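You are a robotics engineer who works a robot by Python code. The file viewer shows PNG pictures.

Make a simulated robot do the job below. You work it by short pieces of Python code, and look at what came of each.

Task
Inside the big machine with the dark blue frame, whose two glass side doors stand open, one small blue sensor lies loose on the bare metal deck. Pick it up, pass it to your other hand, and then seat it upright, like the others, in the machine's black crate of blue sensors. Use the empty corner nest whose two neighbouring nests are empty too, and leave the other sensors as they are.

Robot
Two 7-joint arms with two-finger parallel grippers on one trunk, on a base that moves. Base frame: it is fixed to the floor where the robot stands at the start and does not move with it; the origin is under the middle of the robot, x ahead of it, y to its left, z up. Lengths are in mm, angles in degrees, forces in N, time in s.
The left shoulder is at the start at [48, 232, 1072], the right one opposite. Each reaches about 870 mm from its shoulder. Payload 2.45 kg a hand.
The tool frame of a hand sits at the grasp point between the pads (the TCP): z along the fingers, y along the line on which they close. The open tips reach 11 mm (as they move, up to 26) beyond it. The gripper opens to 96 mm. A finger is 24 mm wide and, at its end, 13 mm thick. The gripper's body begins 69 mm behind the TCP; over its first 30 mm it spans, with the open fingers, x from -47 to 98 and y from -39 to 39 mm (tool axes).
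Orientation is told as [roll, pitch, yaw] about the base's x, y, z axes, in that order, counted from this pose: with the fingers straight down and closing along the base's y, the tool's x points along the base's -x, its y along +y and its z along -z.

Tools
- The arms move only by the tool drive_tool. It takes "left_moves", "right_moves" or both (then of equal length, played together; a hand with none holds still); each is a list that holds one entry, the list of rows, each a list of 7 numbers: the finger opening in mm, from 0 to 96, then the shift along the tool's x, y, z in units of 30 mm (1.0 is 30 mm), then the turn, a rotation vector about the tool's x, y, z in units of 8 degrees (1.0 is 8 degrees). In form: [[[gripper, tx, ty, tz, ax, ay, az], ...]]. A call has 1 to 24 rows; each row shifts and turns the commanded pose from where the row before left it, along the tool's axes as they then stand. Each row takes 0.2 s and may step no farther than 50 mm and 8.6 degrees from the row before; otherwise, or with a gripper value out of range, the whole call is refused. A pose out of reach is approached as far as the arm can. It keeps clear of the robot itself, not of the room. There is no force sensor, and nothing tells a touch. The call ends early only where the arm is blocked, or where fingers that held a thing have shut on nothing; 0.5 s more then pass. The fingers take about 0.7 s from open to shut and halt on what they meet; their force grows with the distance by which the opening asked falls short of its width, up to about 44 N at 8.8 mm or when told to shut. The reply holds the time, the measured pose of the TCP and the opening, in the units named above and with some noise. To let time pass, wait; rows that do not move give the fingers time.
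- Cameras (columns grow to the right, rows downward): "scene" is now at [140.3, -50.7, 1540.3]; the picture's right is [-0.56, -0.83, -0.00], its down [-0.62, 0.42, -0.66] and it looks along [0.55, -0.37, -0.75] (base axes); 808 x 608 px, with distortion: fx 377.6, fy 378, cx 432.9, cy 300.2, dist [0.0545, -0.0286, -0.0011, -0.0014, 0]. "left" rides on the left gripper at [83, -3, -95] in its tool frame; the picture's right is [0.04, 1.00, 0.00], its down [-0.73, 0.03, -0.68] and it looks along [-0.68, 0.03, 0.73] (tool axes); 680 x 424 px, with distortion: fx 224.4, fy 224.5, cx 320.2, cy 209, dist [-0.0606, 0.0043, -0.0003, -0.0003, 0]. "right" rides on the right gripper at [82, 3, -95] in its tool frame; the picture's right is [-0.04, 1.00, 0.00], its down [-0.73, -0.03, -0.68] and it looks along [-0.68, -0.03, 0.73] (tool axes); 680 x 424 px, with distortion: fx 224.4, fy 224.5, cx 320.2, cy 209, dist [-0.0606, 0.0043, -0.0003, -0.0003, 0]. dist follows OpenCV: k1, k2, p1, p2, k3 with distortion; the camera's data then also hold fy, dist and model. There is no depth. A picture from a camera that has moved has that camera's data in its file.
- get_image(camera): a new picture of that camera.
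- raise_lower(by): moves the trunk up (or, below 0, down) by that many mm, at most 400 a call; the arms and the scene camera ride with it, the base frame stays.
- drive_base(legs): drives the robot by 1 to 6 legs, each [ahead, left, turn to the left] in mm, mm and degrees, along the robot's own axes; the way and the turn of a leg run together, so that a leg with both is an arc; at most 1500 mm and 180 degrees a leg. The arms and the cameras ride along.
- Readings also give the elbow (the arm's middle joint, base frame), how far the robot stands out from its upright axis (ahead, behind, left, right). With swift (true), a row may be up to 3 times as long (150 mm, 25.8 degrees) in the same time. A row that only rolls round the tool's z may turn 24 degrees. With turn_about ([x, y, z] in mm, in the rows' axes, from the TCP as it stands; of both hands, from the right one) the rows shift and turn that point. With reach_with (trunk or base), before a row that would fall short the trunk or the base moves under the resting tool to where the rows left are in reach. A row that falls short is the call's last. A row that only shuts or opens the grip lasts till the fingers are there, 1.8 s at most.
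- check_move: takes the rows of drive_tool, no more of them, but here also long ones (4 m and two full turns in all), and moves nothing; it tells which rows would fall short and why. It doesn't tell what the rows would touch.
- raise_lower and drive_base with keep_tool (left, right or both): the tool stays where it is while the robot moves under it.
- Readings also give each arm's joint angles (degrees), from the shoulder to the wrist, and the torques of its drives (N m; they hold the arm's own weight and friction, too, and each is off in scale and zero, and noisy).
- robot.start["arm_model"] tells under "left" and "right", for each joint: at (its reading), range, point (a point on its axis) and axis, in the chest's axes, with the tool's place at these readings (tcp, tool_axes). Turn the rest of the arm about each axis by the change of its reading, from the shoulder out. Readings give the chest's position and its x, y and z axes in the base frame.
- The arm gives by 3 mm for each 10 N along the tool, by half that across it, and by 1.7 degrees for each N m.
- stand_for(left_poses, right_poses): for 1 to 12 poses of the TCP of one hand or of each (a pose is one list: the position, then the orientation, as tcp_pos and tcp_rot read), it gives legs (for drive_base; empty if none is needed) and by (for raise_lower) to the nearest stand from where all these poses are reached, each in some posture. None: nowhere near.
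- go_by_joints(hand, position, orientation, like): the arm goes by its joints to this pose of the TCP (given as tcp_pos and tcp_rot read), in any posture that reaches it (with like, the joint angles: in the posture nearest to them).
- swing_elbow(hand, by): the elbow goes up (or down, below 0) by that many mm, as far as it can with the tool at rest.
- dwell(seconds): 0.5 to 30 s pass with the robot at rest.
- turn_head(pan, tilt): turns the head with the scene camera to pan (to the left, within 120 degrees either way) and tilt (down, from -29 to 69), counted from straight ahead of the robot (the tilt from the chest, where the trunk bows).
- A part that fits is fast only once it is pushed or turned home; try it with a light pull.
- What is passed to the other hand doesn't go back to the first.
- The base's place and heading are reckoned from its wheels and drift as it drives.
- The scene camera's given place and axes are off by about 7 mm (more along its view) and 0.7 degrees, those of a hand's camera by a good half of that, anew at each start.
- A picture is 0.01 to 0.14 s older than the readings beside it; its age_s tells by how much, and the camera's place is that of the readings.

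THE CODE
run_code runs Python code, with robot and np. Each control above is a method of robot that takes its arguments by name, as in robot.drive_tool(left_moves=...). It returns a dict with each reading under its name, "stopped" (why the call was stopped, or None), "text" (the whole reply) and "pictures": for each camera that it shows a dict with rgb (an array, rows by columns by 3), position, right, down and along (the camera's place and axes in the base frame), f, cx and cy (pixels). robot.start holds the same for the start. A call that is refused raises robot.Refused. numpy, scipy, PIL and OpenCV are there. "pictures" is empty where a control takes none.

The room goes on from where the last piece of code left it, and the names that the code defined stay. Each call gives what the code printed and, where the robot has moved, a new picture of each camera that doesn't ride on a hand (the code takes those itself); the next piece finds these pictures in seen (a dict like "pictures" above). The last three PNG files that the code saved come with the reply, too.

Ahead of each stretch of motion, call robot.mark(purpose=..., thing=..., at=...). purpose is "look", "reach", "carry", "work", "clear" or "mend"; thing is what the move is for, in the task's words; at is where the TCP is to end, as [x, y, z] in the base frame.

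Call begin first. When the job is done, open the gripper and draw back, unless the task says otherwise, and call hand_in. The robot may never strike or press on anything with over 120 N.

Request:
begin()

```text
The code runs in /workdir/runs/start0.
time: 0.0
left_tcp_pos: [453.4, -10.2, 1295.9]
left_tcp_rot: [0.1, 0.0, 0.0]
left_finger_gap: 96.0
left_joint angles: [153.5, -3.0, -112.6, 43.2, 146.1, -114.9, 47.8]
left_joint torques: [14.51, 6.46, 2.24, -6.86, -0.08, 0.14, -0.06]
left_elbow: [247.1, 181.9, 1349.6]
right_tcp_pos: [266.7, -365.7, 1290.3]
right_tcp_rot: [0.0, 0.0, 0.1]
right_finger_gap: 96.1
right_joint angles: [24.3, 140.6, 20.3, 93.7, -31.6, 115.3, -160.2]
right_joint torques: [3.71, 8.4, 4.46, -5.03, -0.02, -0.01, 0.01]
right_elbow: [-3.3, -442.1, 1342.9]
trunk travel left (down, up): [-242.0, 325.0]
robot x, y, heading: [2.1, -3.9, 0.1]
stands out: [506.0, 301.0, 291.0, 523.0]
chest position: [31.7, -2.1, 1073.8]
chest axes: [[0.9904, 0.0003, -0.138], [0.0, 1.0, 0.0024], [0.138, -0.0023, 0.9904]]
head pan, tilt: [-34.0, 48.2]
at 0 s; pictures: scene
```

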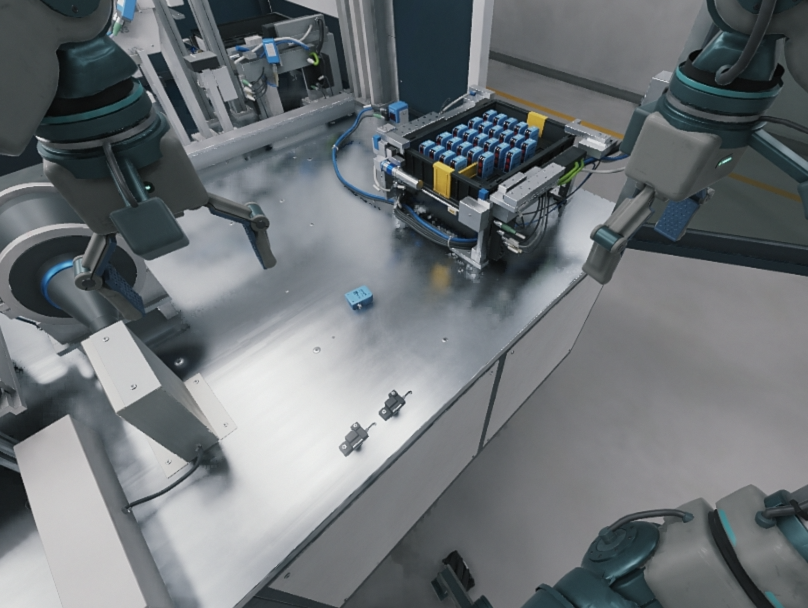

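```python
import json, cv2
from PIL import Image
print(robot.start.keys())
print(robot.start['text'])
print(json.dumps(robot.start['arm_model'],default=str))
P={}
for c in ['scene','left','right']:
    r=robot.get_image(camera=c)
    p=r['pictures'][c]
    P[c]=p
    print(c,{k:v for k,v in p.items() if k!='rgb'})
    Image.fromarray(p['rgb']).save(f'{c}0.png')
```

```text
dict_keys(['stopped', 'text', 'time', 'left_tcp_pos', 'left_tcp_rot', 'left_finger_gap', 'left_joint angles', 'left_joint torques', 'left_elbow', 'right_tcp_pos', 'right_tcp_rot', 'right_finger_gap', 'right_joint angles', 'right_joint torques', 'right_elbow', 'trunk travel left (down, up)', 'robot x, y, heading', 'stands out', 'chest position', 'chest axes', 'head pan, tilt', 'pictures', 'arm_model'])
time: 0.0
left_tcp_pos: [453.4, -10.2, 1295.9]
left_tcp_rot: [0.1, 0.0, 0.0]
left_finger_gap: 96.0
left_joint angles: [153.5, -3.0, -112.6, 43.2, 146.1, -114.9, 47.8]
left_joint torques: [14.51, 6.46, 2.24, -6.86, -0.08, 0.14, -0.06]
left_elbow: [247.1, 181.9, 1349.6]
right_tcp_pos: [266.7, -365.7, 1290.3]
right_tcp_rot: [0.0, 0.0, 0.1]
right_finger_gap: 96.1
right_joint angles: [24.3, 140.6, 20.3, 93.7, -31.6, 115.3, -160.2]
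right_joint torques: [3.71, 8.4, 4.46, -5.03, -0.02, -0.01, 0.01]
right_elbow: [-3.3, -442.1, 1342.9]
trunk travel left (down, up): [-242.0, 325.0]
robot x, y, heading: [2.1, -3.9, 0.1]
stands out: [506.0, 301.0, 291.0, 523.0]
chest position: [31.7, -2.1, 1073.8]
chest axes: [[0.9904, 0.0003, -0.138], [0.0, 1.0, 0.0024], [0.138, -0.0023, 0.9904]]
head pan, tilt: [-34.0, 48.2]
{"left": {"at": [153.46, -3.03, -112.61, 43.24, 146.12, -114.94, 47.82], "range": [[-66.0, 170.0], [-23.0, 147.0], [-147.0, 147.0], [2.0, 144.0], [-164.0, 164.0], [-115.0, 115.0], [-172.0, 172.0]], "point": [[16.5, 163.9, 0.5], [16.6, 234.9, 0.3], [62.2, 229.7, 92.5], [178.5, 189.4, 301.0], [235.8, 141.0, 375.7], [353.0, -3.1, 484.9], [360.7, -3.4, 430.4]], "axis": [[-0.0003, -1.0, 0.0023], [-0.896, 0.0013, 0.444], [-0.4434, 0.0508, -0.8949], [0.8363, 0.3827, -0.3926], [-0.544, 0.6689, -0.5066], [-0.7327, -0.6729, -0.1019], [-0.1416, 0.0043, 0.9899]], "slides": [false, false, false, false, false, false, false], "tcp": [382.2, -4.0, 280.3], "tool_axes": [[-0.9899, -0.0019, -0.1416], [-0.0013, 1.0, -0.0045], [0.1416, -0.0043, -0.9899]]}, "right": {"at": [24.3, 140.65, 20.27, 93.71, -31.62, 115.29, -160.19], "range": [[-66.0, 170.0], [-23.0, 147.0], [-147.0, 147.0], [2.0, 144.0], [-164.0, 164.0], [-115.0, 115.0], [-172.0, 172.0]], "point": [[16.4, -158.9, 1.3], [16.4, -229.9, 1.4], [-16.6, -295.0, 74.0], [-70.4, -438.7, 261.3], [0.6, -426.0, 338.8], [169.1, -359.4, 455.4], [176.8, -359.6, 400.9]], "axis": [[-0.0003, -1.0, 0.0023], [-0.9101, -0.0007, -0.4144], [-0.3206, -0.6324, 0.7052], [-0.5615, 0.7265, 0.3961], [0.7819, 0.3093, 0.5412], [-0.3363, 0.9403, -0.0516], [0.1405, -0.004, -0.9901]], "slides": [false, false, false, false, false, false, false], "tcp": [198.1, -360.2, 250.8], "tool_axes": [[-0.9901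, -0.0014, -0.1405], [-0.0009, 1.0, -0.0042], [0.1405, -0.004, -0.9901]]}}
scene {'position': array([ 140.3,  -50.7, 1540.3]), 'right': array([-5.592e-01, -8.290e-01, -2.000e-04]), 'down': array([-0.6206,  0.4188, -0.663 ]), 'along': array([ 0.5497, -0.3706, -0.7486]), 'f': 377.6, 'cx': 432.9, 'cy': 300.2, 'fy': 378.0, 'dist': array([ 0.0545, -0.0286, -0.0011, -0.0014,  0.    ]), 'model': 'radial', 'age_s': 0.044}
left {'position': array([ 371.4,  -13.5, 1390.1]), 'right': array([-4.120e-02,  9.991e-01, -3.000e-04]), 'down': array([0.7333, 0.0303, 0.6792]), 'along': array([ 0.6787,  0.0277, -0.7339]), 'f': 224.4, 'cx': 320.2, 'cy': 209.0, 'fy': 224.5, 'dist': array([-0.0606,  0.0043, -0.0003, -0.0003,  0.    ]), 'model': 'radial', 'age_s': 0.042}
right {'position': array([ 184.6, -364. , 1386. ]), 'right': array([3.910e-02, 9.993e-01, 3.000e-04]), 'down': array([ 0.7341, -0.0289,  0.6784]), 'along': array([ 0.678 , -0.0263, -0.7347]), 'f': 224.4, 'cx': 320.2, 'cy': 209.0, 'fy': 224.5, 'dist': array([-0.0606,  0.0043, -0.0003, -0.0003,  0.    ]), 'model': 'radial', 'age_s': 0.045}
at 0 s; pictures: scene0.png, left0.png, right0.png
```

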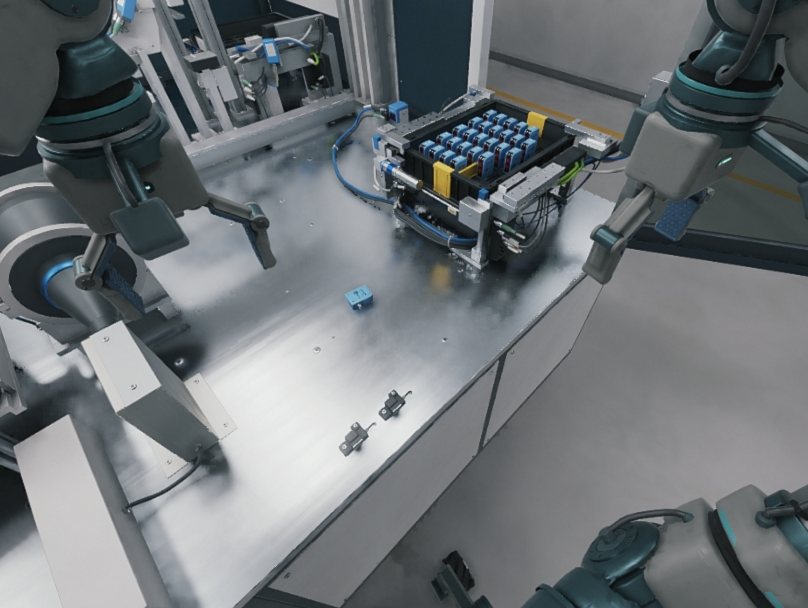

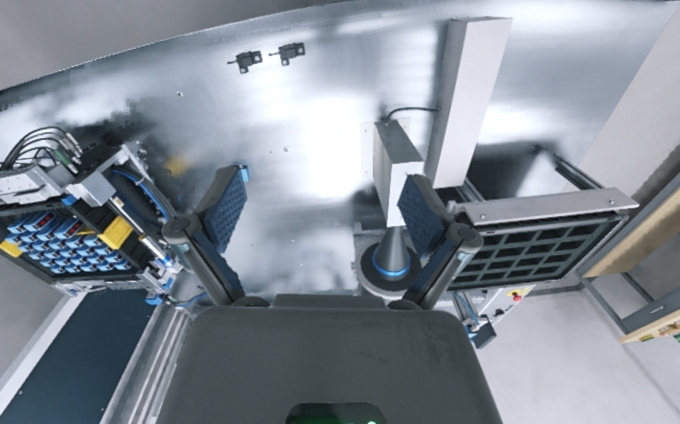

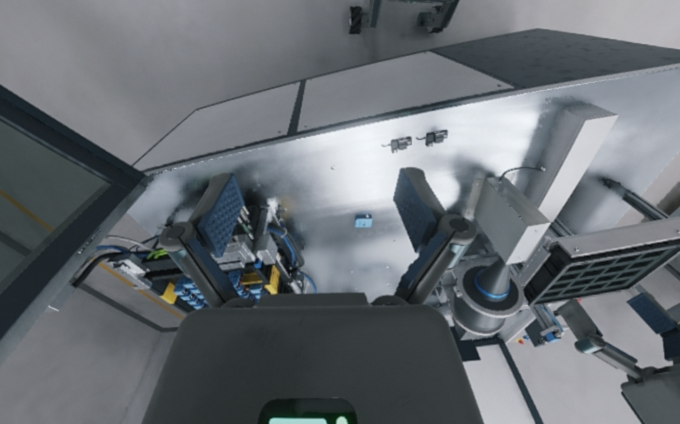

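```python
from scipy.spatial.transform import Rotation as Rot
def Kd(p):
    K=np.array([[p['f'],0,p['cx']],[0,p.get('fy',p['f']),p['cy']],[0,0,1.]]);return K,np.array(p['dist'],float)
def Rc(p):
    M=np.array([p['right'],p['down'],p['along']],float).T
    u,s,vt=np.linalg.svd(M);return u@vt
def ray(p,uv):
    K,d=Kd(p)
    n=cv2.undistortPointsIter(np.array(uv,float).reshape(-1,1,2),K,d,None,None,(3,100,1e-10)).reshape(2)
    v=Rc(p)@np.array([n[0],n[1],1.]);return np.array(p['position'],float),v/np.linalg.norm(v)
def proj(p,X):
    K,d=Kd(p);X=np.array(X,float).reshape(-1,3)
    Xc=(X-np.array(p['position']))@Rc(p)
    uv,_=cv2.projectPoints(Xc,np.zeros(3),np.zeros(3),K,d);return uv.reshape(-1,2)
def tri(obs):
    A=np.zeros((3,3));b=np.zeros(3);rs=[]
    for p,uv in obs:
        o,v=ray(p,uv);M=np.eye(3)-np.outer(v,v);A+=M;b+=M@o;rs.append((o,v,M))
    X=np.linalg.solve(A,b)
    return X.round(1),[round(float(np.linalg.norm(M@(X-o))),1) for o,v,M in rs]
def onz(p,uv,z):
    o,v=ray(p,uv);return (o+v*(z-o[2])/v[2]).round(1)
def crop(p,box,s,name,grid=True,gamma=1.0,pts=None):
    x0,y0,x1,y1=box
    im=p['rgb'][y0:y1,x0:x1].astype(np.float32)
    im=cv2.resize(im,None,fx=s,fy=s,interpolation=cv2.INTER_CUBIC)
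    im=(np.clip(im/255,0,1)**gamma*255).astype(np.uint8).copy()
    if grid:
        st=10 if s>=6 else 20
        for x in range((x0+st-1)//st*st,x1,st):
            X=int((x-x0+.5)*s);cv2.line(im,(X,0),(X,8),(255,255,0),1);cv2.putText(im,str(x),(X-12,20),0,0.38,(255,255,0),1)
        for y in range((y0+st-1)//st*st,y1,st):
            Y=int((y-y0+.5)*s);cv2.line(im,(0,Y),(8,Y),(255,255,0),1);cv2.putText(im,str(y),(10,Y+4),0,0.38,(255,255,0),1)
    if pts is not None:
        for u,v in pts:
            cv2.circle(im,(int((u-x0+.5)*s),int((v-y0+.5)*s)),3,(255,0,0),-1)
    Image.fromarray(im).save(name)
crop(P['scene'],(330,270,390,325),14,'a.png')
crop(P['scene'],(390,85,590,225),6,'b.png',gamma=0.7)
crop(P['left'],(0,160,180,310),6,'c.png',gamma=0.7)
print(tri([(P['scene'],(359,296)),(P['right'],(363,221))]))
print(tri([(P['scene'],(317,349)),(P['right'],(390.5,204.5)),(P['left'],(285.5,149))]))
print(tri([(P['scene'],(444.5,340)),(P['right'],(332,168)),(P['left'],(179.5,93.5))]))
```

```text
(array([ 736.9, -242.3,  864.5]), [7.8, 7.8])
(array([ 728. , -114.6,  764.2]), [8.2, 17.9, 21.7])
(array([ 533. , -343.8,  839.6]), [9.1, 1.0, 8.4])
at 0 s; pictures: a.png, b.png, c.png
```

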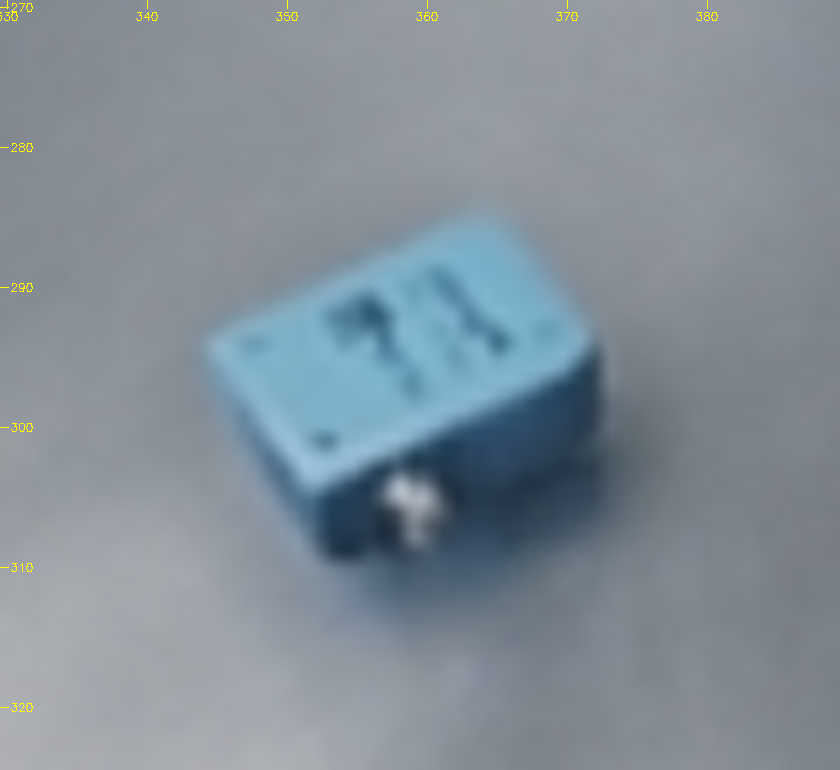

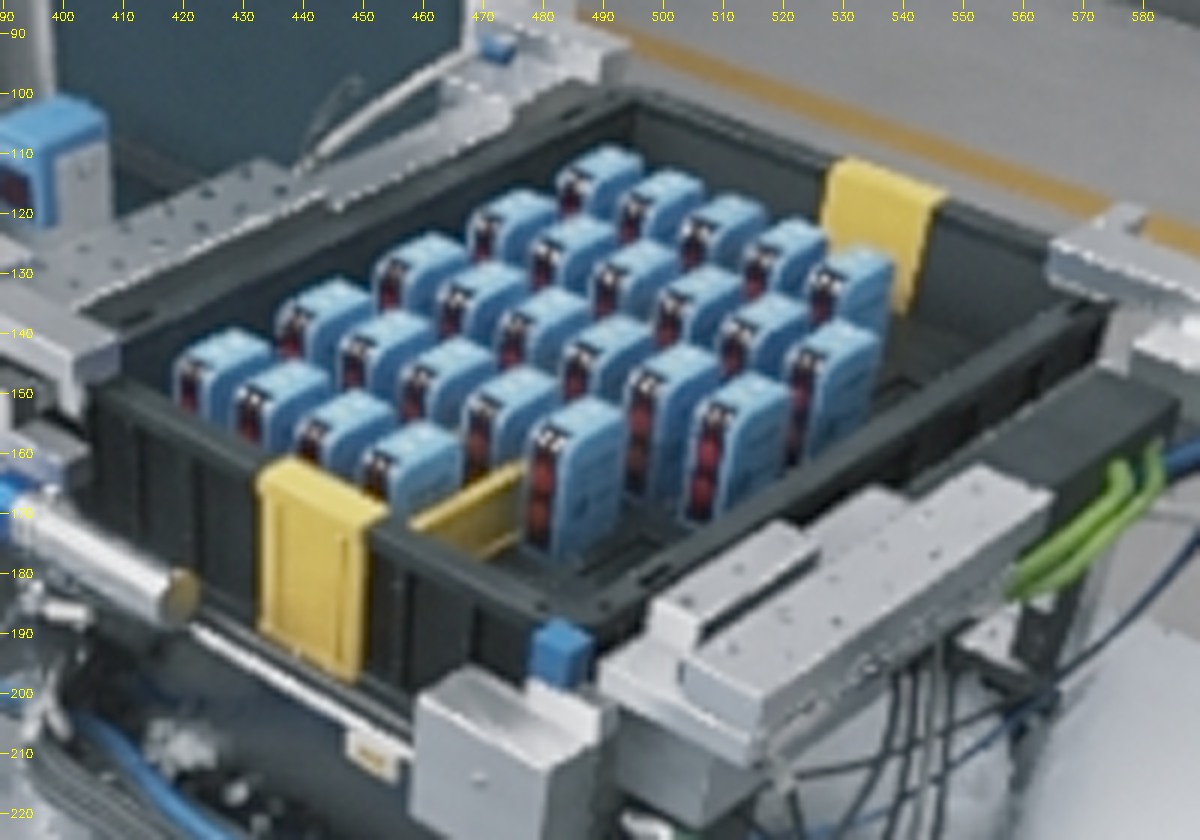

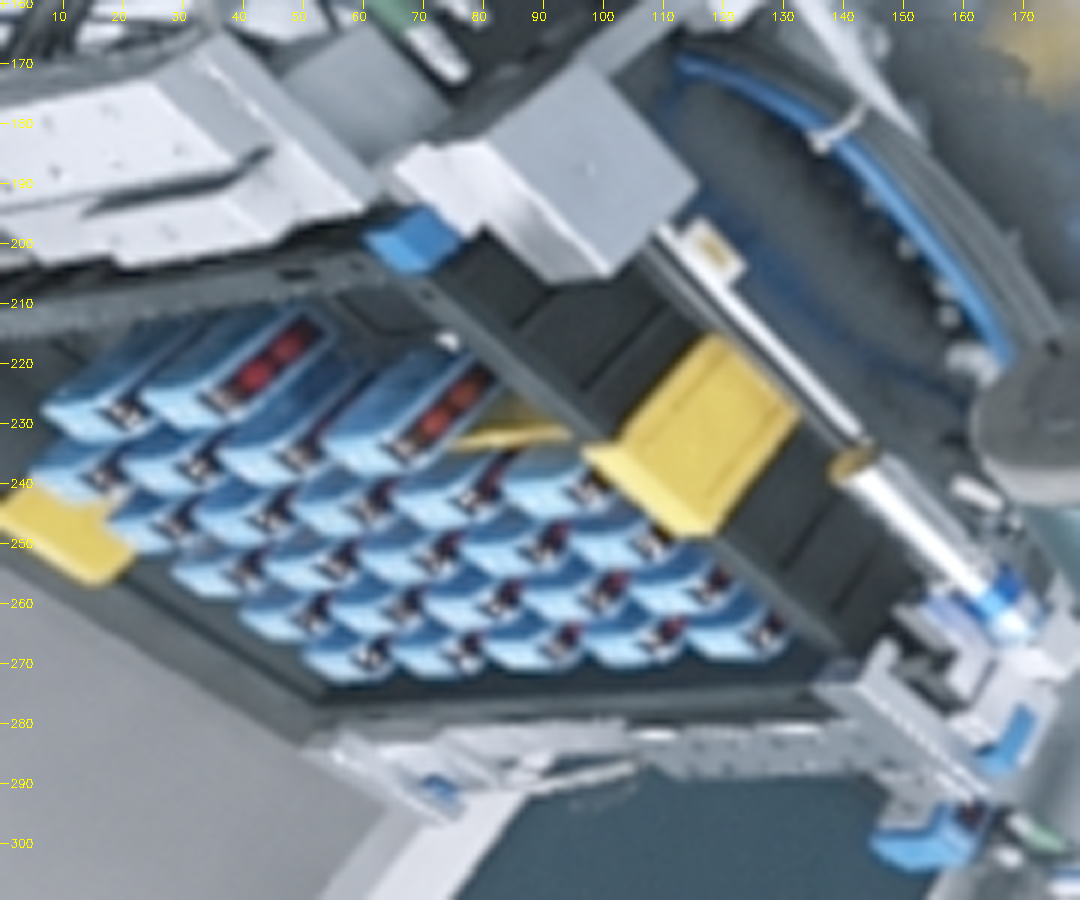

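```python
crop(P['right'],(300,110,480,260),6,'a.png')
crop(P['scene'],(260,270,460,470),5,'b.png')
crop(P['left'],(160,30,340,200),6,'c.png')
```

```text
at 0 s; pictures: a.png, b.png, c.png
```

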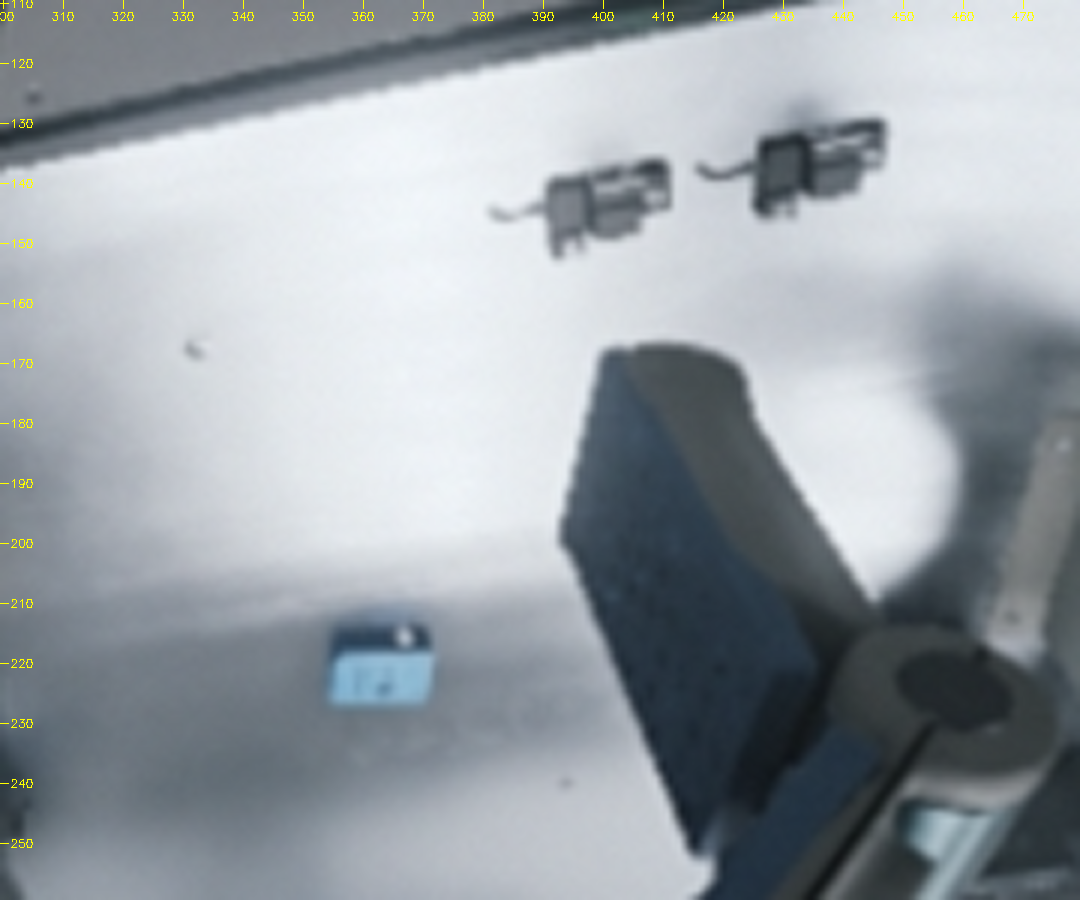

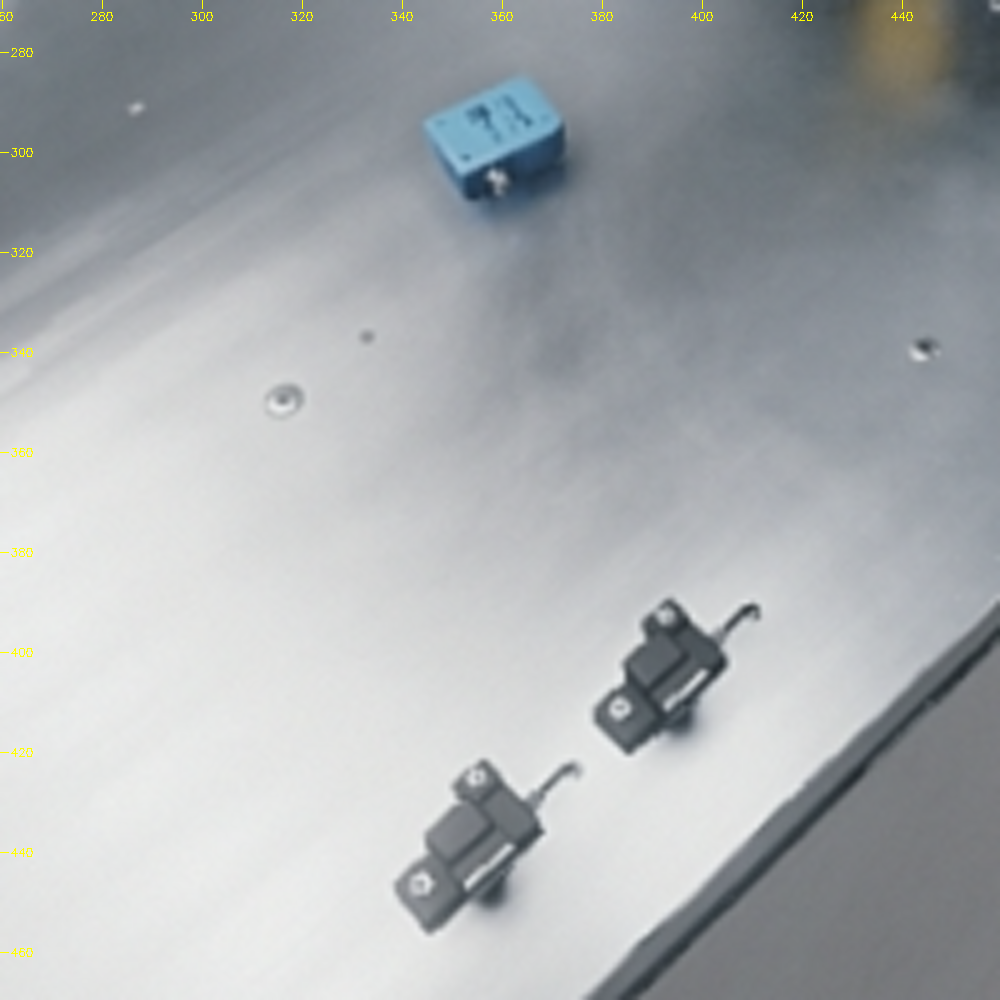

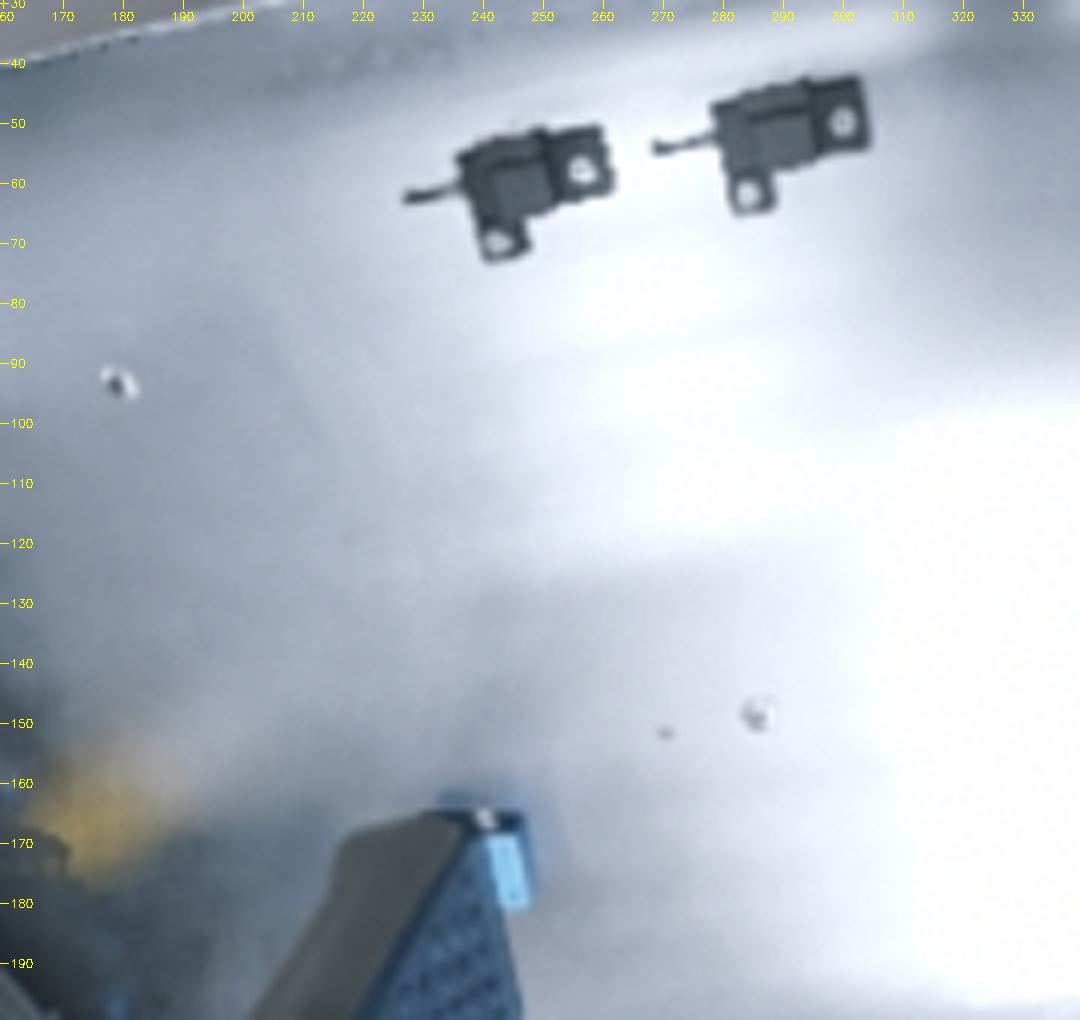

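```python
S,L,Rr=P['scene'],P['left'],P['right']
pts={
'screw1':{'scene':(444.4,339),'left':(179,93.4),'right':(332.2,167.6)},
'screw2':{'scene':(316.3,349.5),'left':(285.7,148.6)},
'hole1':{'scene':(333,336.8),'left':(270.3,151.7)},
'hole2':{'scene':(286.8,291),'right':(393.8,239.8)},
'cab1':{'scene':(411,392.5),'left':(227,62.4),'right':(381.3,144.3)},
'cab2':{'scene':(375.2,424),'left':(268.6,54.2),'right':(416,137.2)},
's3':{'scene':(383.5,411.2),'left':(256.5,57.7)},
's4':{'scene':(343.7,446.3),'left':(300,49.8)},
's5':{'scene':(354.8,425),'left':(284,61.8)},
'conn':{'scene':(359,305.7),'left':(240.3,165.7),'right':(366.8,215.4)},
'c_bb':{'scene':(351.8,304.5),'left':(245.8,168.3),'right':(372,218)},
'c_bf':{'scene':(344,294),'left':(247.8,181),'right':(370.6,226.8)},
'y1':{'scene':(451.3,171.2),'left':(103.5,234)},
'y2':{'scene':(432.5,164),'left':(118,248.8)},
'y3':{'scene':(449,198),'left':(118.5,215)},
'y4':{'scene':(433,189.5),'left':(132.8,228)},
'led15':{'scene':(481,157),'left':(66.5,234.3)},
'led26':{'scene':(509,152.5),'left':(36.5,226.3)},
'led01':{'scene':(421.5,145.5),'left':(127,265.5)},
'led41':{'scene':(485,114.5),'left':(61.5,269)},
}
for k,o in pts.items(): print(k,tri([(P[c],uv) for c,uv in o.items()]))
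from scipy.optimize import least_squares
def corr(p,e):
    q=dict(p);R=Rc(p);R2=R@Rot.from_rotvec(np.radians(e[3:6])).as_matrix()
    q['position']=np.array(p['position'])+R@e[:3];q['right'],q['down'],q['along']=R2.T;return q
cams=['scene','left','right'];sig={'scene':[5,5,8,.5,.5,.5],'left':[3,3,4,.3,.3,.3],'right':[3,3,4,.3,.3,.3]}
X0=np.array([tri([(P[c],uv) for c,uv in o.items()])[0] for o in pts.values()])
def res(x):
    E={c:x[6*i:6*i+6] for i,c in enumerate(cams)};Q={c:corr(P[c],E[c]) for c in cams};X=x[18:].reshape(-1,3);r=[]
    for Xi,o in zip(X,pts.values()):
        for c,uv in o.items(): r+=list((proj(Q[c],Xi)[0]-uv)/0.5)
    for c in cams:r+=list(E[c]/sig[c])
    return np.array(r)
so=least_squares(res,np.r_[np.zeros(18),X0.ravel()],loss='soft_l1')
E={c:so.x[6*i:6*i+6] for i,c in enumerate(cams)}
print({c:E[c].round(2) for c in cams},np.abs(so.fun).max())
for k,X in zip(pts,so.x[18:].reshape(-1,3)):print(k,X.round(1))
```

```text
screw1 (array([ 532. , -343.5,  842.2]), [10.4, 8.4, 2.7])
screw2 (array([644.9, -94.3, 879.2]), [5.9, 5.9])
hole1 (array([ 659.9, -136.4,  872. ]), [7.0, 7.0])
hole2 (array([ 870.3, -108.2,  842.3]), [8.5, 8.5])
cab1 (array([ 465.2, -213.9,  841.7]), [7.7, 5.9, 2.8])
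cab2 (array([ 449. , -124. ,  838.8]), [7.6, 6.2, 2.9])
s3 (array([ 450.9, -143.7,  870.9]), [7.0, 7.0])
s4 (array([433.7, -55.9, 873.2]), [5.9, 5.9])
s5 (array([455.2, -88. , 876.6]), [6.3, 6.3])
conn (array([ 718.8, -228.6,  851.8]), [9.9, 6.1, 4.3])
c_bb (array([ 721.6, -212.3,  861.8]), [11.3, 7.7, 4.2])
c_bf (array([ 763.3, -212.6,  862.6]), [9.7, 6.2, 3.9])
y1 (array([ 830.8, -573.8, 1032.9]), [11.3, 11.3])
y2 (array([ 868.9, -543. , 1047.6]), [8.4, 8.4])
y3 (array([ 806.9, -550.8,  980.6]), [9.0, 9.0])
y4 (array([ 859.5, -537.3,  981.1]), [9.9, 9.9])
led15 (array([ 811.7, -650.8, 1055.3]), [11.4, 11.4])
led26 (array([ 788.3, -722.5, 1054.5]), [12.6, 12.6])
led01 (array([ 958.1, -569.2, 1047. ]), [11.6, 11.6])
led41 (array([ 993. , -812.4, 1054.6]), [13.2, 13.2])
{'scene': array([-1.79,  1.4 ,  3.81, -0.84, -0.05,  0.23]), 'left': array([-0.43,  0.66, -0.03, -0.  , -0.01, -0.4 ]), 'right': array([-0.15, -0.42, -1.3 , -0.07,  0.  ,  0.09])} 2.037762600096471
screw1 [ 532.6 -342.7  835.7]
screw2 [661.5 -94.9 845.5]
hole1 [ 675.2 -138.6  841.1]
hole2 [ 875.  -103.6  831.7]
cab1 [ 465.1 -212.3  836.1]
cab2 [ 448.6 -121.9  833.6]
s3 [ 453.1 -144.3  852.9]
s4 [436.  -54.4 852.9]
s5 [458.2 -87.5 856.3]
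conn [ 720.  -226.9  845.9]
c_bb [ 723.1 -210.7  855.9]
c_bf [ 764.6 -210.9  856.8]
y1 [ 823.4 -564.8 1031.8]
y2 [ 854.  -529.1 1050.1]
y3 [ 798.2 -541.2  980.9]
y4 [ 850.6 -528.1  980.9]
led15 [ 803.6 -639.7 1054.4]
led26 [ 782.2 -712.3 1052.5]
led01 [ 944.6 -556.6 1047.8]
led41 [ 978.8 -794.7 1054.5]
at 0 s; pictures: none, as the robot has not moved
```

```python
Q={c:corr(P[c],E[c]) for c in cams}
for uv in [(236,606),(340,512),(460,390),(500,356),(586,272),(616,203),(580,190)]: print('deck',uv,onz(Q['scene'],uv,836))
for uv in [(150,176),(300,137),(440,109),(600,80)]: print('deck r',uv,onz(Q['right'],uv,836))
for uv in [(197,110),(303,80),(430,52),(540,28)]: print('bottom r',uv,onz(Q['right'],uv,100))
for uv in [(355,20),(430,20)]: print('wheel r',uv,onz(Q['right'],uv,70))
print('wheel s',onz(Q['scene'],(455,570),70))
print('sensor corners',[onz(Q['scene'],uv,856) for uv in [(351.8,304.5),(344,294),(364.5,284),(372.4,293.7)]])
print('box',tri([(Q['scene'],(122,320)),(Q['left'],(403,226))]),tri([(Q['scene'],(161,386)),(Q['left'],(392,164)),(Q['right'],(521,228))]))
for kw in [dict(left_poses=[[743,-238,850,0,0,-90]]),dict(left_poses=[[743,-238,850,0,0,90]]),dict(right_poses=[[765,-590,1050,0,0,100]]),dict(right_poses=[[765,-590,1050,0,0,-80]]),dict(left_poses=[[743,-238,850,0,0,-90]],right_poses=[[765,-590,1050,0,0,100],[765,-590,1130,0,0,100]])]:
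    try:
        r=robot.stand_for(**kw);print(kw,r['text'])
    except Exception as e: print(e)
crop(P['scene'],(500,0,808,330),3,'a.png',gamma=.7)
crop(P['right'],(0,60,320,424),3,'b.png',gamma=.7)
```

```text
deck (236, 606) [325. 167. 836.]
deck (340, 512) [350.   -4.6 836. ]
deck (460, 390) [ 412.9 -296.8  836. ]
deck (500, 356) [ 428.6 -416.7  836. ]
deck (586, 272) [ 498.3 -767.3  836. ]
deck (616, 203) [  650.2 -1073.4   836. ]
deck (580, 190) [  761.4 -1037.7   836. ]
deck r (150, 176) [ 535.1 -894.9  836. ]
deck r (300, 137) [ 436.7 -425.9  836. ]
deck r (440, 109) [375.4 -80.7 836. ]
deck r (600, 80) [303.3 298.4 836. ]
bottom r (197, 110) [  581.5 -1076.8   100. ]
bottom r (303, 80) [ 462.7 -462.4  100. ]
bottom r (430, 52) [353.2 167.5 100. ]
bottom r (540, 28) [244.  684.2 100. ]
wheel r (355, 20) [ 221.8 -202.9   70. ]
wheel r (430, 20) [226.1 147.7  70. ]
wheel s [ 225.9 -185.1   70. ]
sensor corners [array([ 724.4, -211.6,  856. ]), array([ 764.8, -210.9,  856. ]), array([ 766.6, -266.7,  856. ]), array([ 727.3, -267.6,  856. ])]
box (array([ 569. ,   95.4, 1193.8]), [7.3, 7.3]) (array([ 594.6,  127.2, 1025.8]), [0.8, 7.0, 7.6])
{'left_poses': [[743, -238, 850, 0, 0, -90]]} legs: [[75.0, -300.0, 0.0], [0.0, 0.0, -30.0]]
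by: 0.0
{'left_poses': [[743, -238, 850, 0, 0, 90]]} legs: [[75.0, -300.0, 0.0], [0.0, 0.0, -30.0]]
by: 0.0
{'right_poses': [[765, -590, 1050, 0, 0, 100]]} legs: [[150.0, -375.0, 0.0], [0.0, 0.0, 15.0]]
by: 100.0
{'right_poses': [[765, -590, 1050, 0, 0, -80]]} legs: [[150.0, -375.0, 0.0], [0.0, 0.0, 15.0]]
by: 100.0
{'left_poses': [[743, -238, 850, 0, 0, -90]], 'right_poses': [[765, -590, 1050, 0, 0, 100], [765, -590, 1130, 0, 0, 100]]} legs: [[150.0, -375.0, 0.0], [0.0, 0.0, 15.0]]
by: 0.0
at 0 s; pictures: scene, a.png, b.png
```

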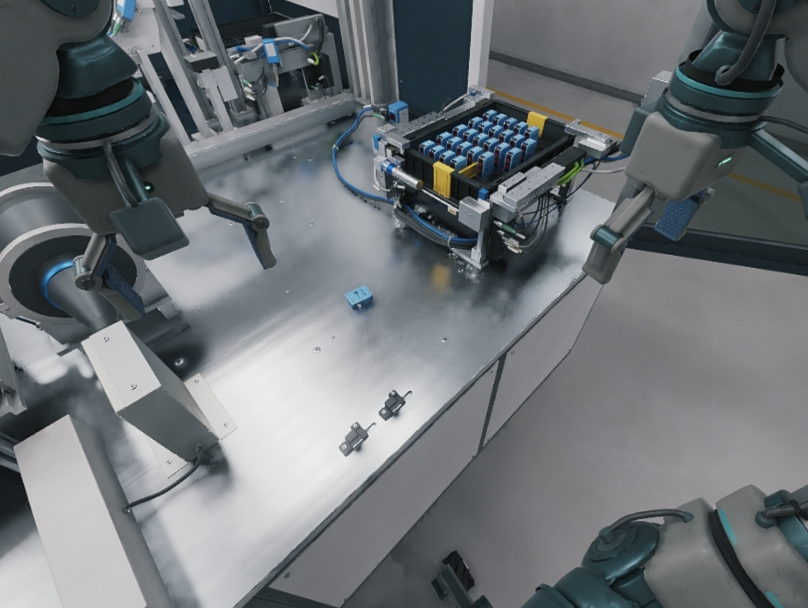

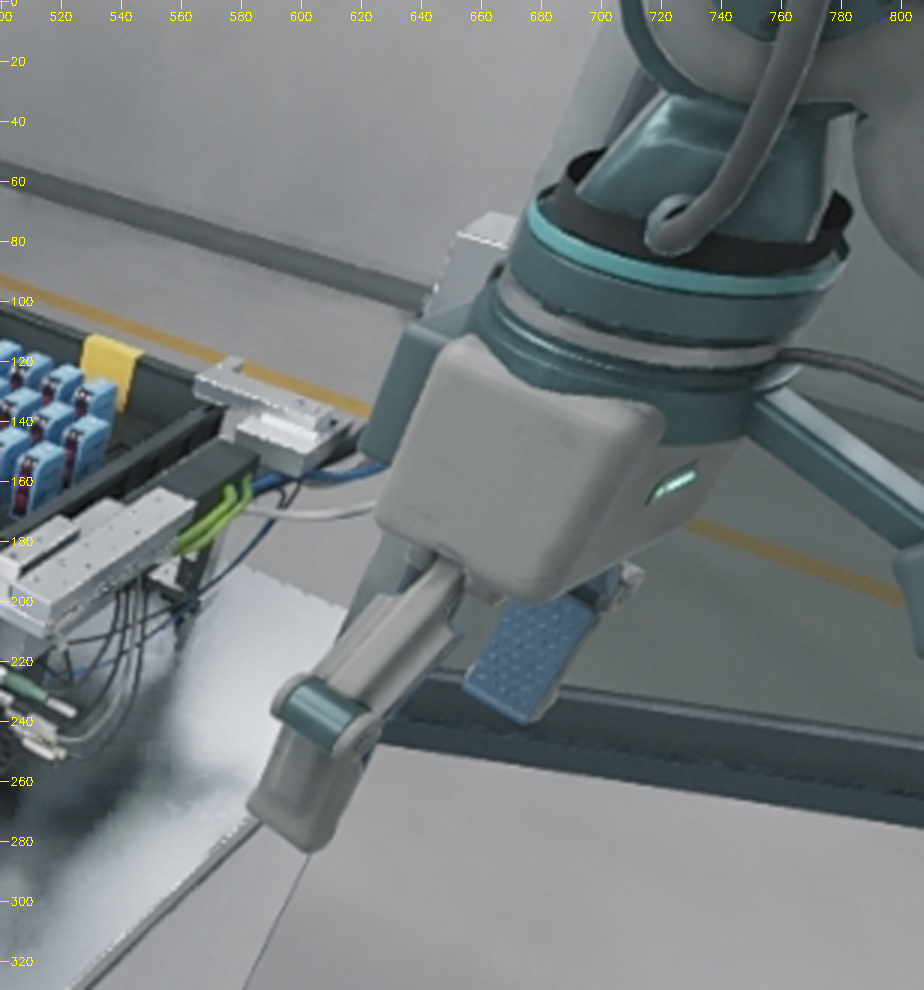

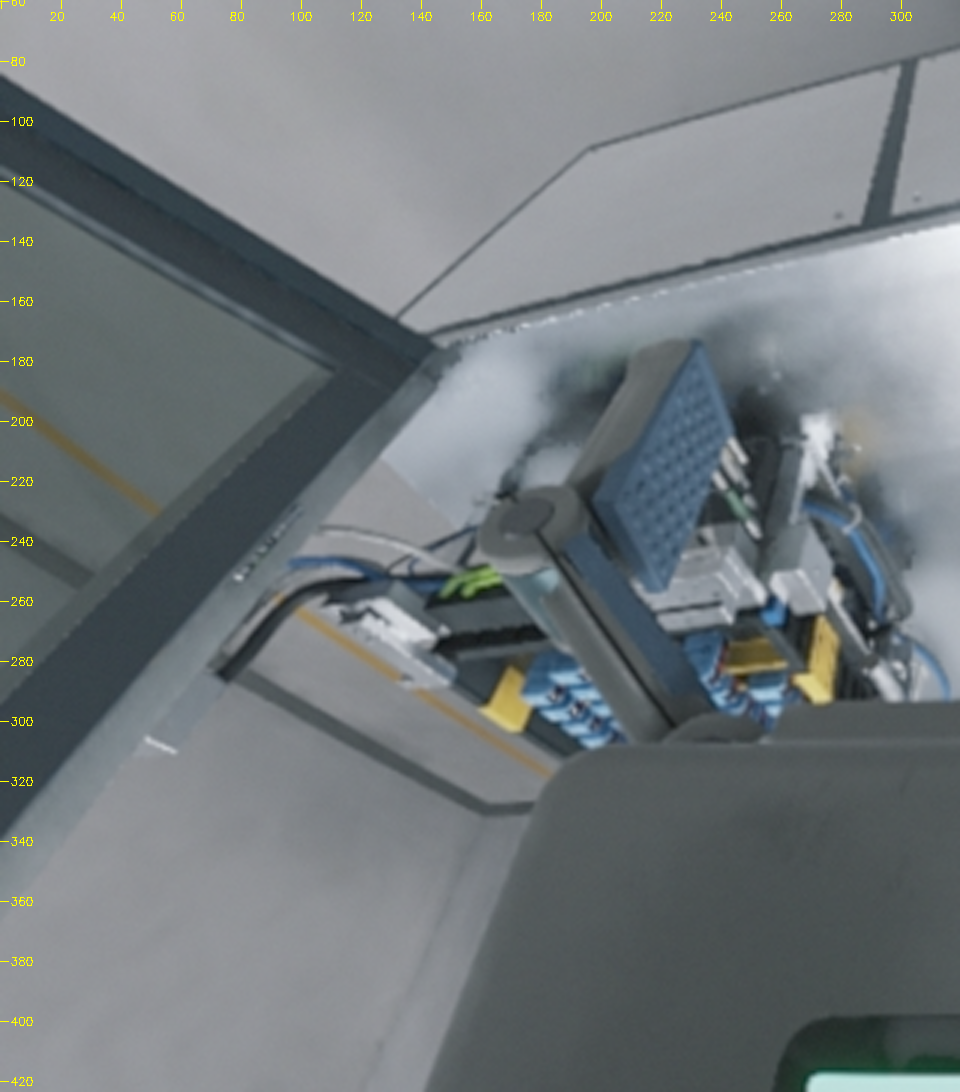

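```python
for uv in [(145,174),(70,129),(0,85)]: print('door r',uv,onz(Q['right'],uv,836))
for uv in [(628,247),(720,261),(806,275)]: print('door s',uv,onz(Q['scene'],uv,836))
AM=robot.start['arm_model']
R0=np.diag([-1.,1,-1])
def rpy2R(r): return Rot.from_euler('xyz',r,degrees=True).as_matrix()@R0
def R2rpy(R): return Rot.from_matrix(R@R0.T).as_euler('xyz',degrees=True)
def rodr(a,t):
    K=np.array([[0,-a[2],a[1]],[a[2],0,-a[0]],[-a[1],a[0],0]]);return np.eye(3)+np.sin(t)*K+(1-np.cos(t))*K@K
AMn={h:dict(at=np.array(m['at']),pt=np.array(m['point']),ax=np.array(m['axis'])/np.linalg.norm(m['axis'],axis=1)[:,None],tcp=np.array(m['tcp']),T=np.array(m['tool_axes']).T,rg=np.array(m['range'])) for h,m in AM.items()}
def fk(h,q,ch):
    m=AMn[h];R=ch[1].copy();t=ch[0].copy();pts=[];axs=[]
    for i in range(7):
        pts.append(R@m['pt'][i]+t);axs.append(R@m['ax'][i])
        Ri=rodr(m['ax'][i],np.radians(q[i]-m['at'][i]));ti=m['pt'][i]-Ri@m['pt'][i]
        t=R@ti+t;R=R@Ri
    return R@m['tcp']+t,R@m['T'],np.array(pts),np.array(axs)
def chest(r): return (np.array(r['chest position'],float),np.array(r['chest axes'],float).T)
st=robot.start
for h in ['left','right']:
    p,R,pp,_=fk(h,st[h+'_joint angles'],chest(st));print(p.round(1),R2rpy(R).round(1));print(pp.round(0))
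    print(np.linalg.norm(pp[3]-pp[1]),np.linalg.norm(pp[5]-pp[3]),np.linalg.norm(p-pp[5]))
def ik(h,p,R,ch,q0,it=100,w0=0.0):
    m=AMn[h];q=np.array(q0,float);lo,hi=m['rg'][:,0]+1,m['rg'][:,1]-1;q=np.clip(q,lo,hi)
    for k in range(it):
        pp,RR,pts,axs=fk(h,q,ch)
        e=np.r_[p-pp,200*Rot.from_matrix(R@RR.T).as_rotvec()]
        if np.linalg.norm(e)<0.3:break
        J=np.vstack([np.cross(axs,pp-pts).T,200*axs.T])
        for _ in range(3):
            dq=J.T@np.linalg.solve(J@J.T+100*np.eye(6),e)
            bad=((q<=lo+1e-6)&(dq<0))|((q>=hi-1e-6)&(dq>0))
            if not bad.any():break
            J[:,bad]=0
        dq=np.degrees(dq);dq*=min(1,15/max(1e-9,np.abs(dq).max()));q=np.clip(q+dq,lo,hi)
    return q,np.linalg.norm(e),pts
for z in [850,750,650]:
  r=robot.stand_for(left_poses=[[743,232,z,0,0,0]]);print(z,r['text'])
r=robot.check_move(left_moves=[[[96,-290/30,-228/30,445/30,0,0,0]]]);print(r['text'])
r=robot.check_move(right_moves=[[[96,-476/30,128/30,440/30,0,0,0]]]);print(r['text'])
```

```text
door r (145, 174) [ 527.1 -906.9  836. ]
door r (70, 129) [  372.8 -1043.5   836. ]
door r (0, 85) [  247.1 -1151.3   836. ]
door s (628, 247) [ 499.5 -935.   836. ]
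door s (720, 261) [  329.5 -1082.7   836. ]
door s (806, 275) [  180.2 -1209.2   836. ]
[ 449.    -6.5 1299.2] [-0.2 -0.3  0.1]
[[  48.  162. 1072.]
 [  48.  233. 1072.]
 [ 106.  227. 1157.]
 [ 250.  187. 1348.]
 [ 317.  138. 1414.]
 [ 448.   -6. 1506.]
 [ 448.   -6. 1451.]]
344.5195034062829 318.3058122760503 206.66918589126084
[ 262.5 -362.8 1294. ] [-0.  -0.2  0.1]
[[  48. -161. 1072.]
 [  48. -232. 1072.]
 [  25. -297. 1149.]
 [  -2. -442. 1341.]
 [  79. -429. 1408.]
 [ 262. -363. 1501.]
 [ 262. -363. 1446.]]
344.47939725639054 318.3062141405335 206.64056480047284
850 legs: [[0.0, 75.0, 0.0], [0.0, 0.0, -60.0]]
by: 0.0
750 legs: [[0.0, 0.0, -30.0]]
by: -200.0
650 legs: [[0.0, 0.0, -30.0]]
by: -200.0
left hand would fall short: row 1 (row 1: the arm would meet the robot's body; short by 366.0 mm and 0.0 degrees; no clear posture reaches the last pose from here; it does with the base 300.0 mm ahead and 0.0 to the left; with reach_with the robot looks for a place from which the rows are in reach)
right hand would fall short: row 1 (row 1: joint 1, 2 at its end (1 is at the shoulder); short by 153.0 mm and 0.0 degrees; the last pose is in reach with the trunk moved by -150.0 mm; with reach_with the robot looks for a place from which the rows are in reach)
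at 0 s; pictures: scene
```

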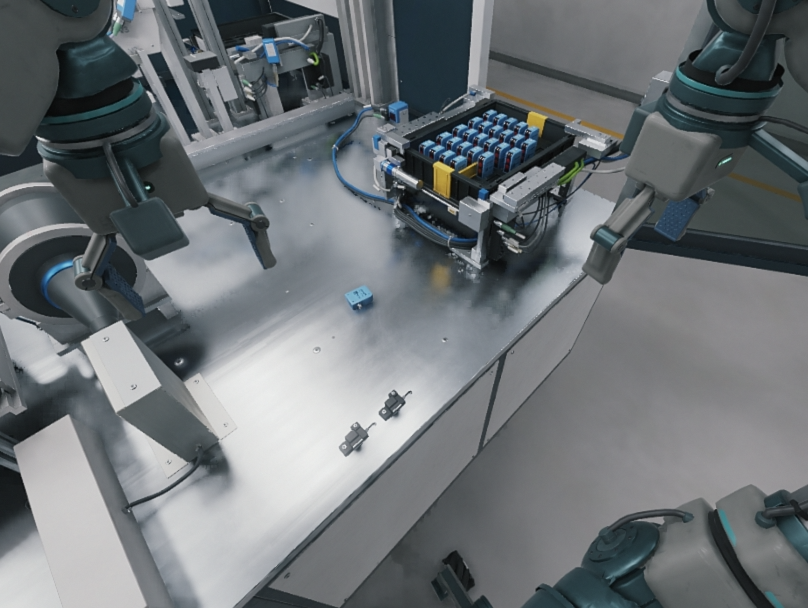

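```python
crop(P['right'],(290,0,560,110),4,'a.png',gamma=.6)
crop(P['scene'],(320,430,620,608),4,'b.png',gamma=.6)
crop(P['scene'],(440,140,540,200),12,'c.png',gamma=.5)
```

```text
at 0 s; pictures: a.png, b.png, c.png
```

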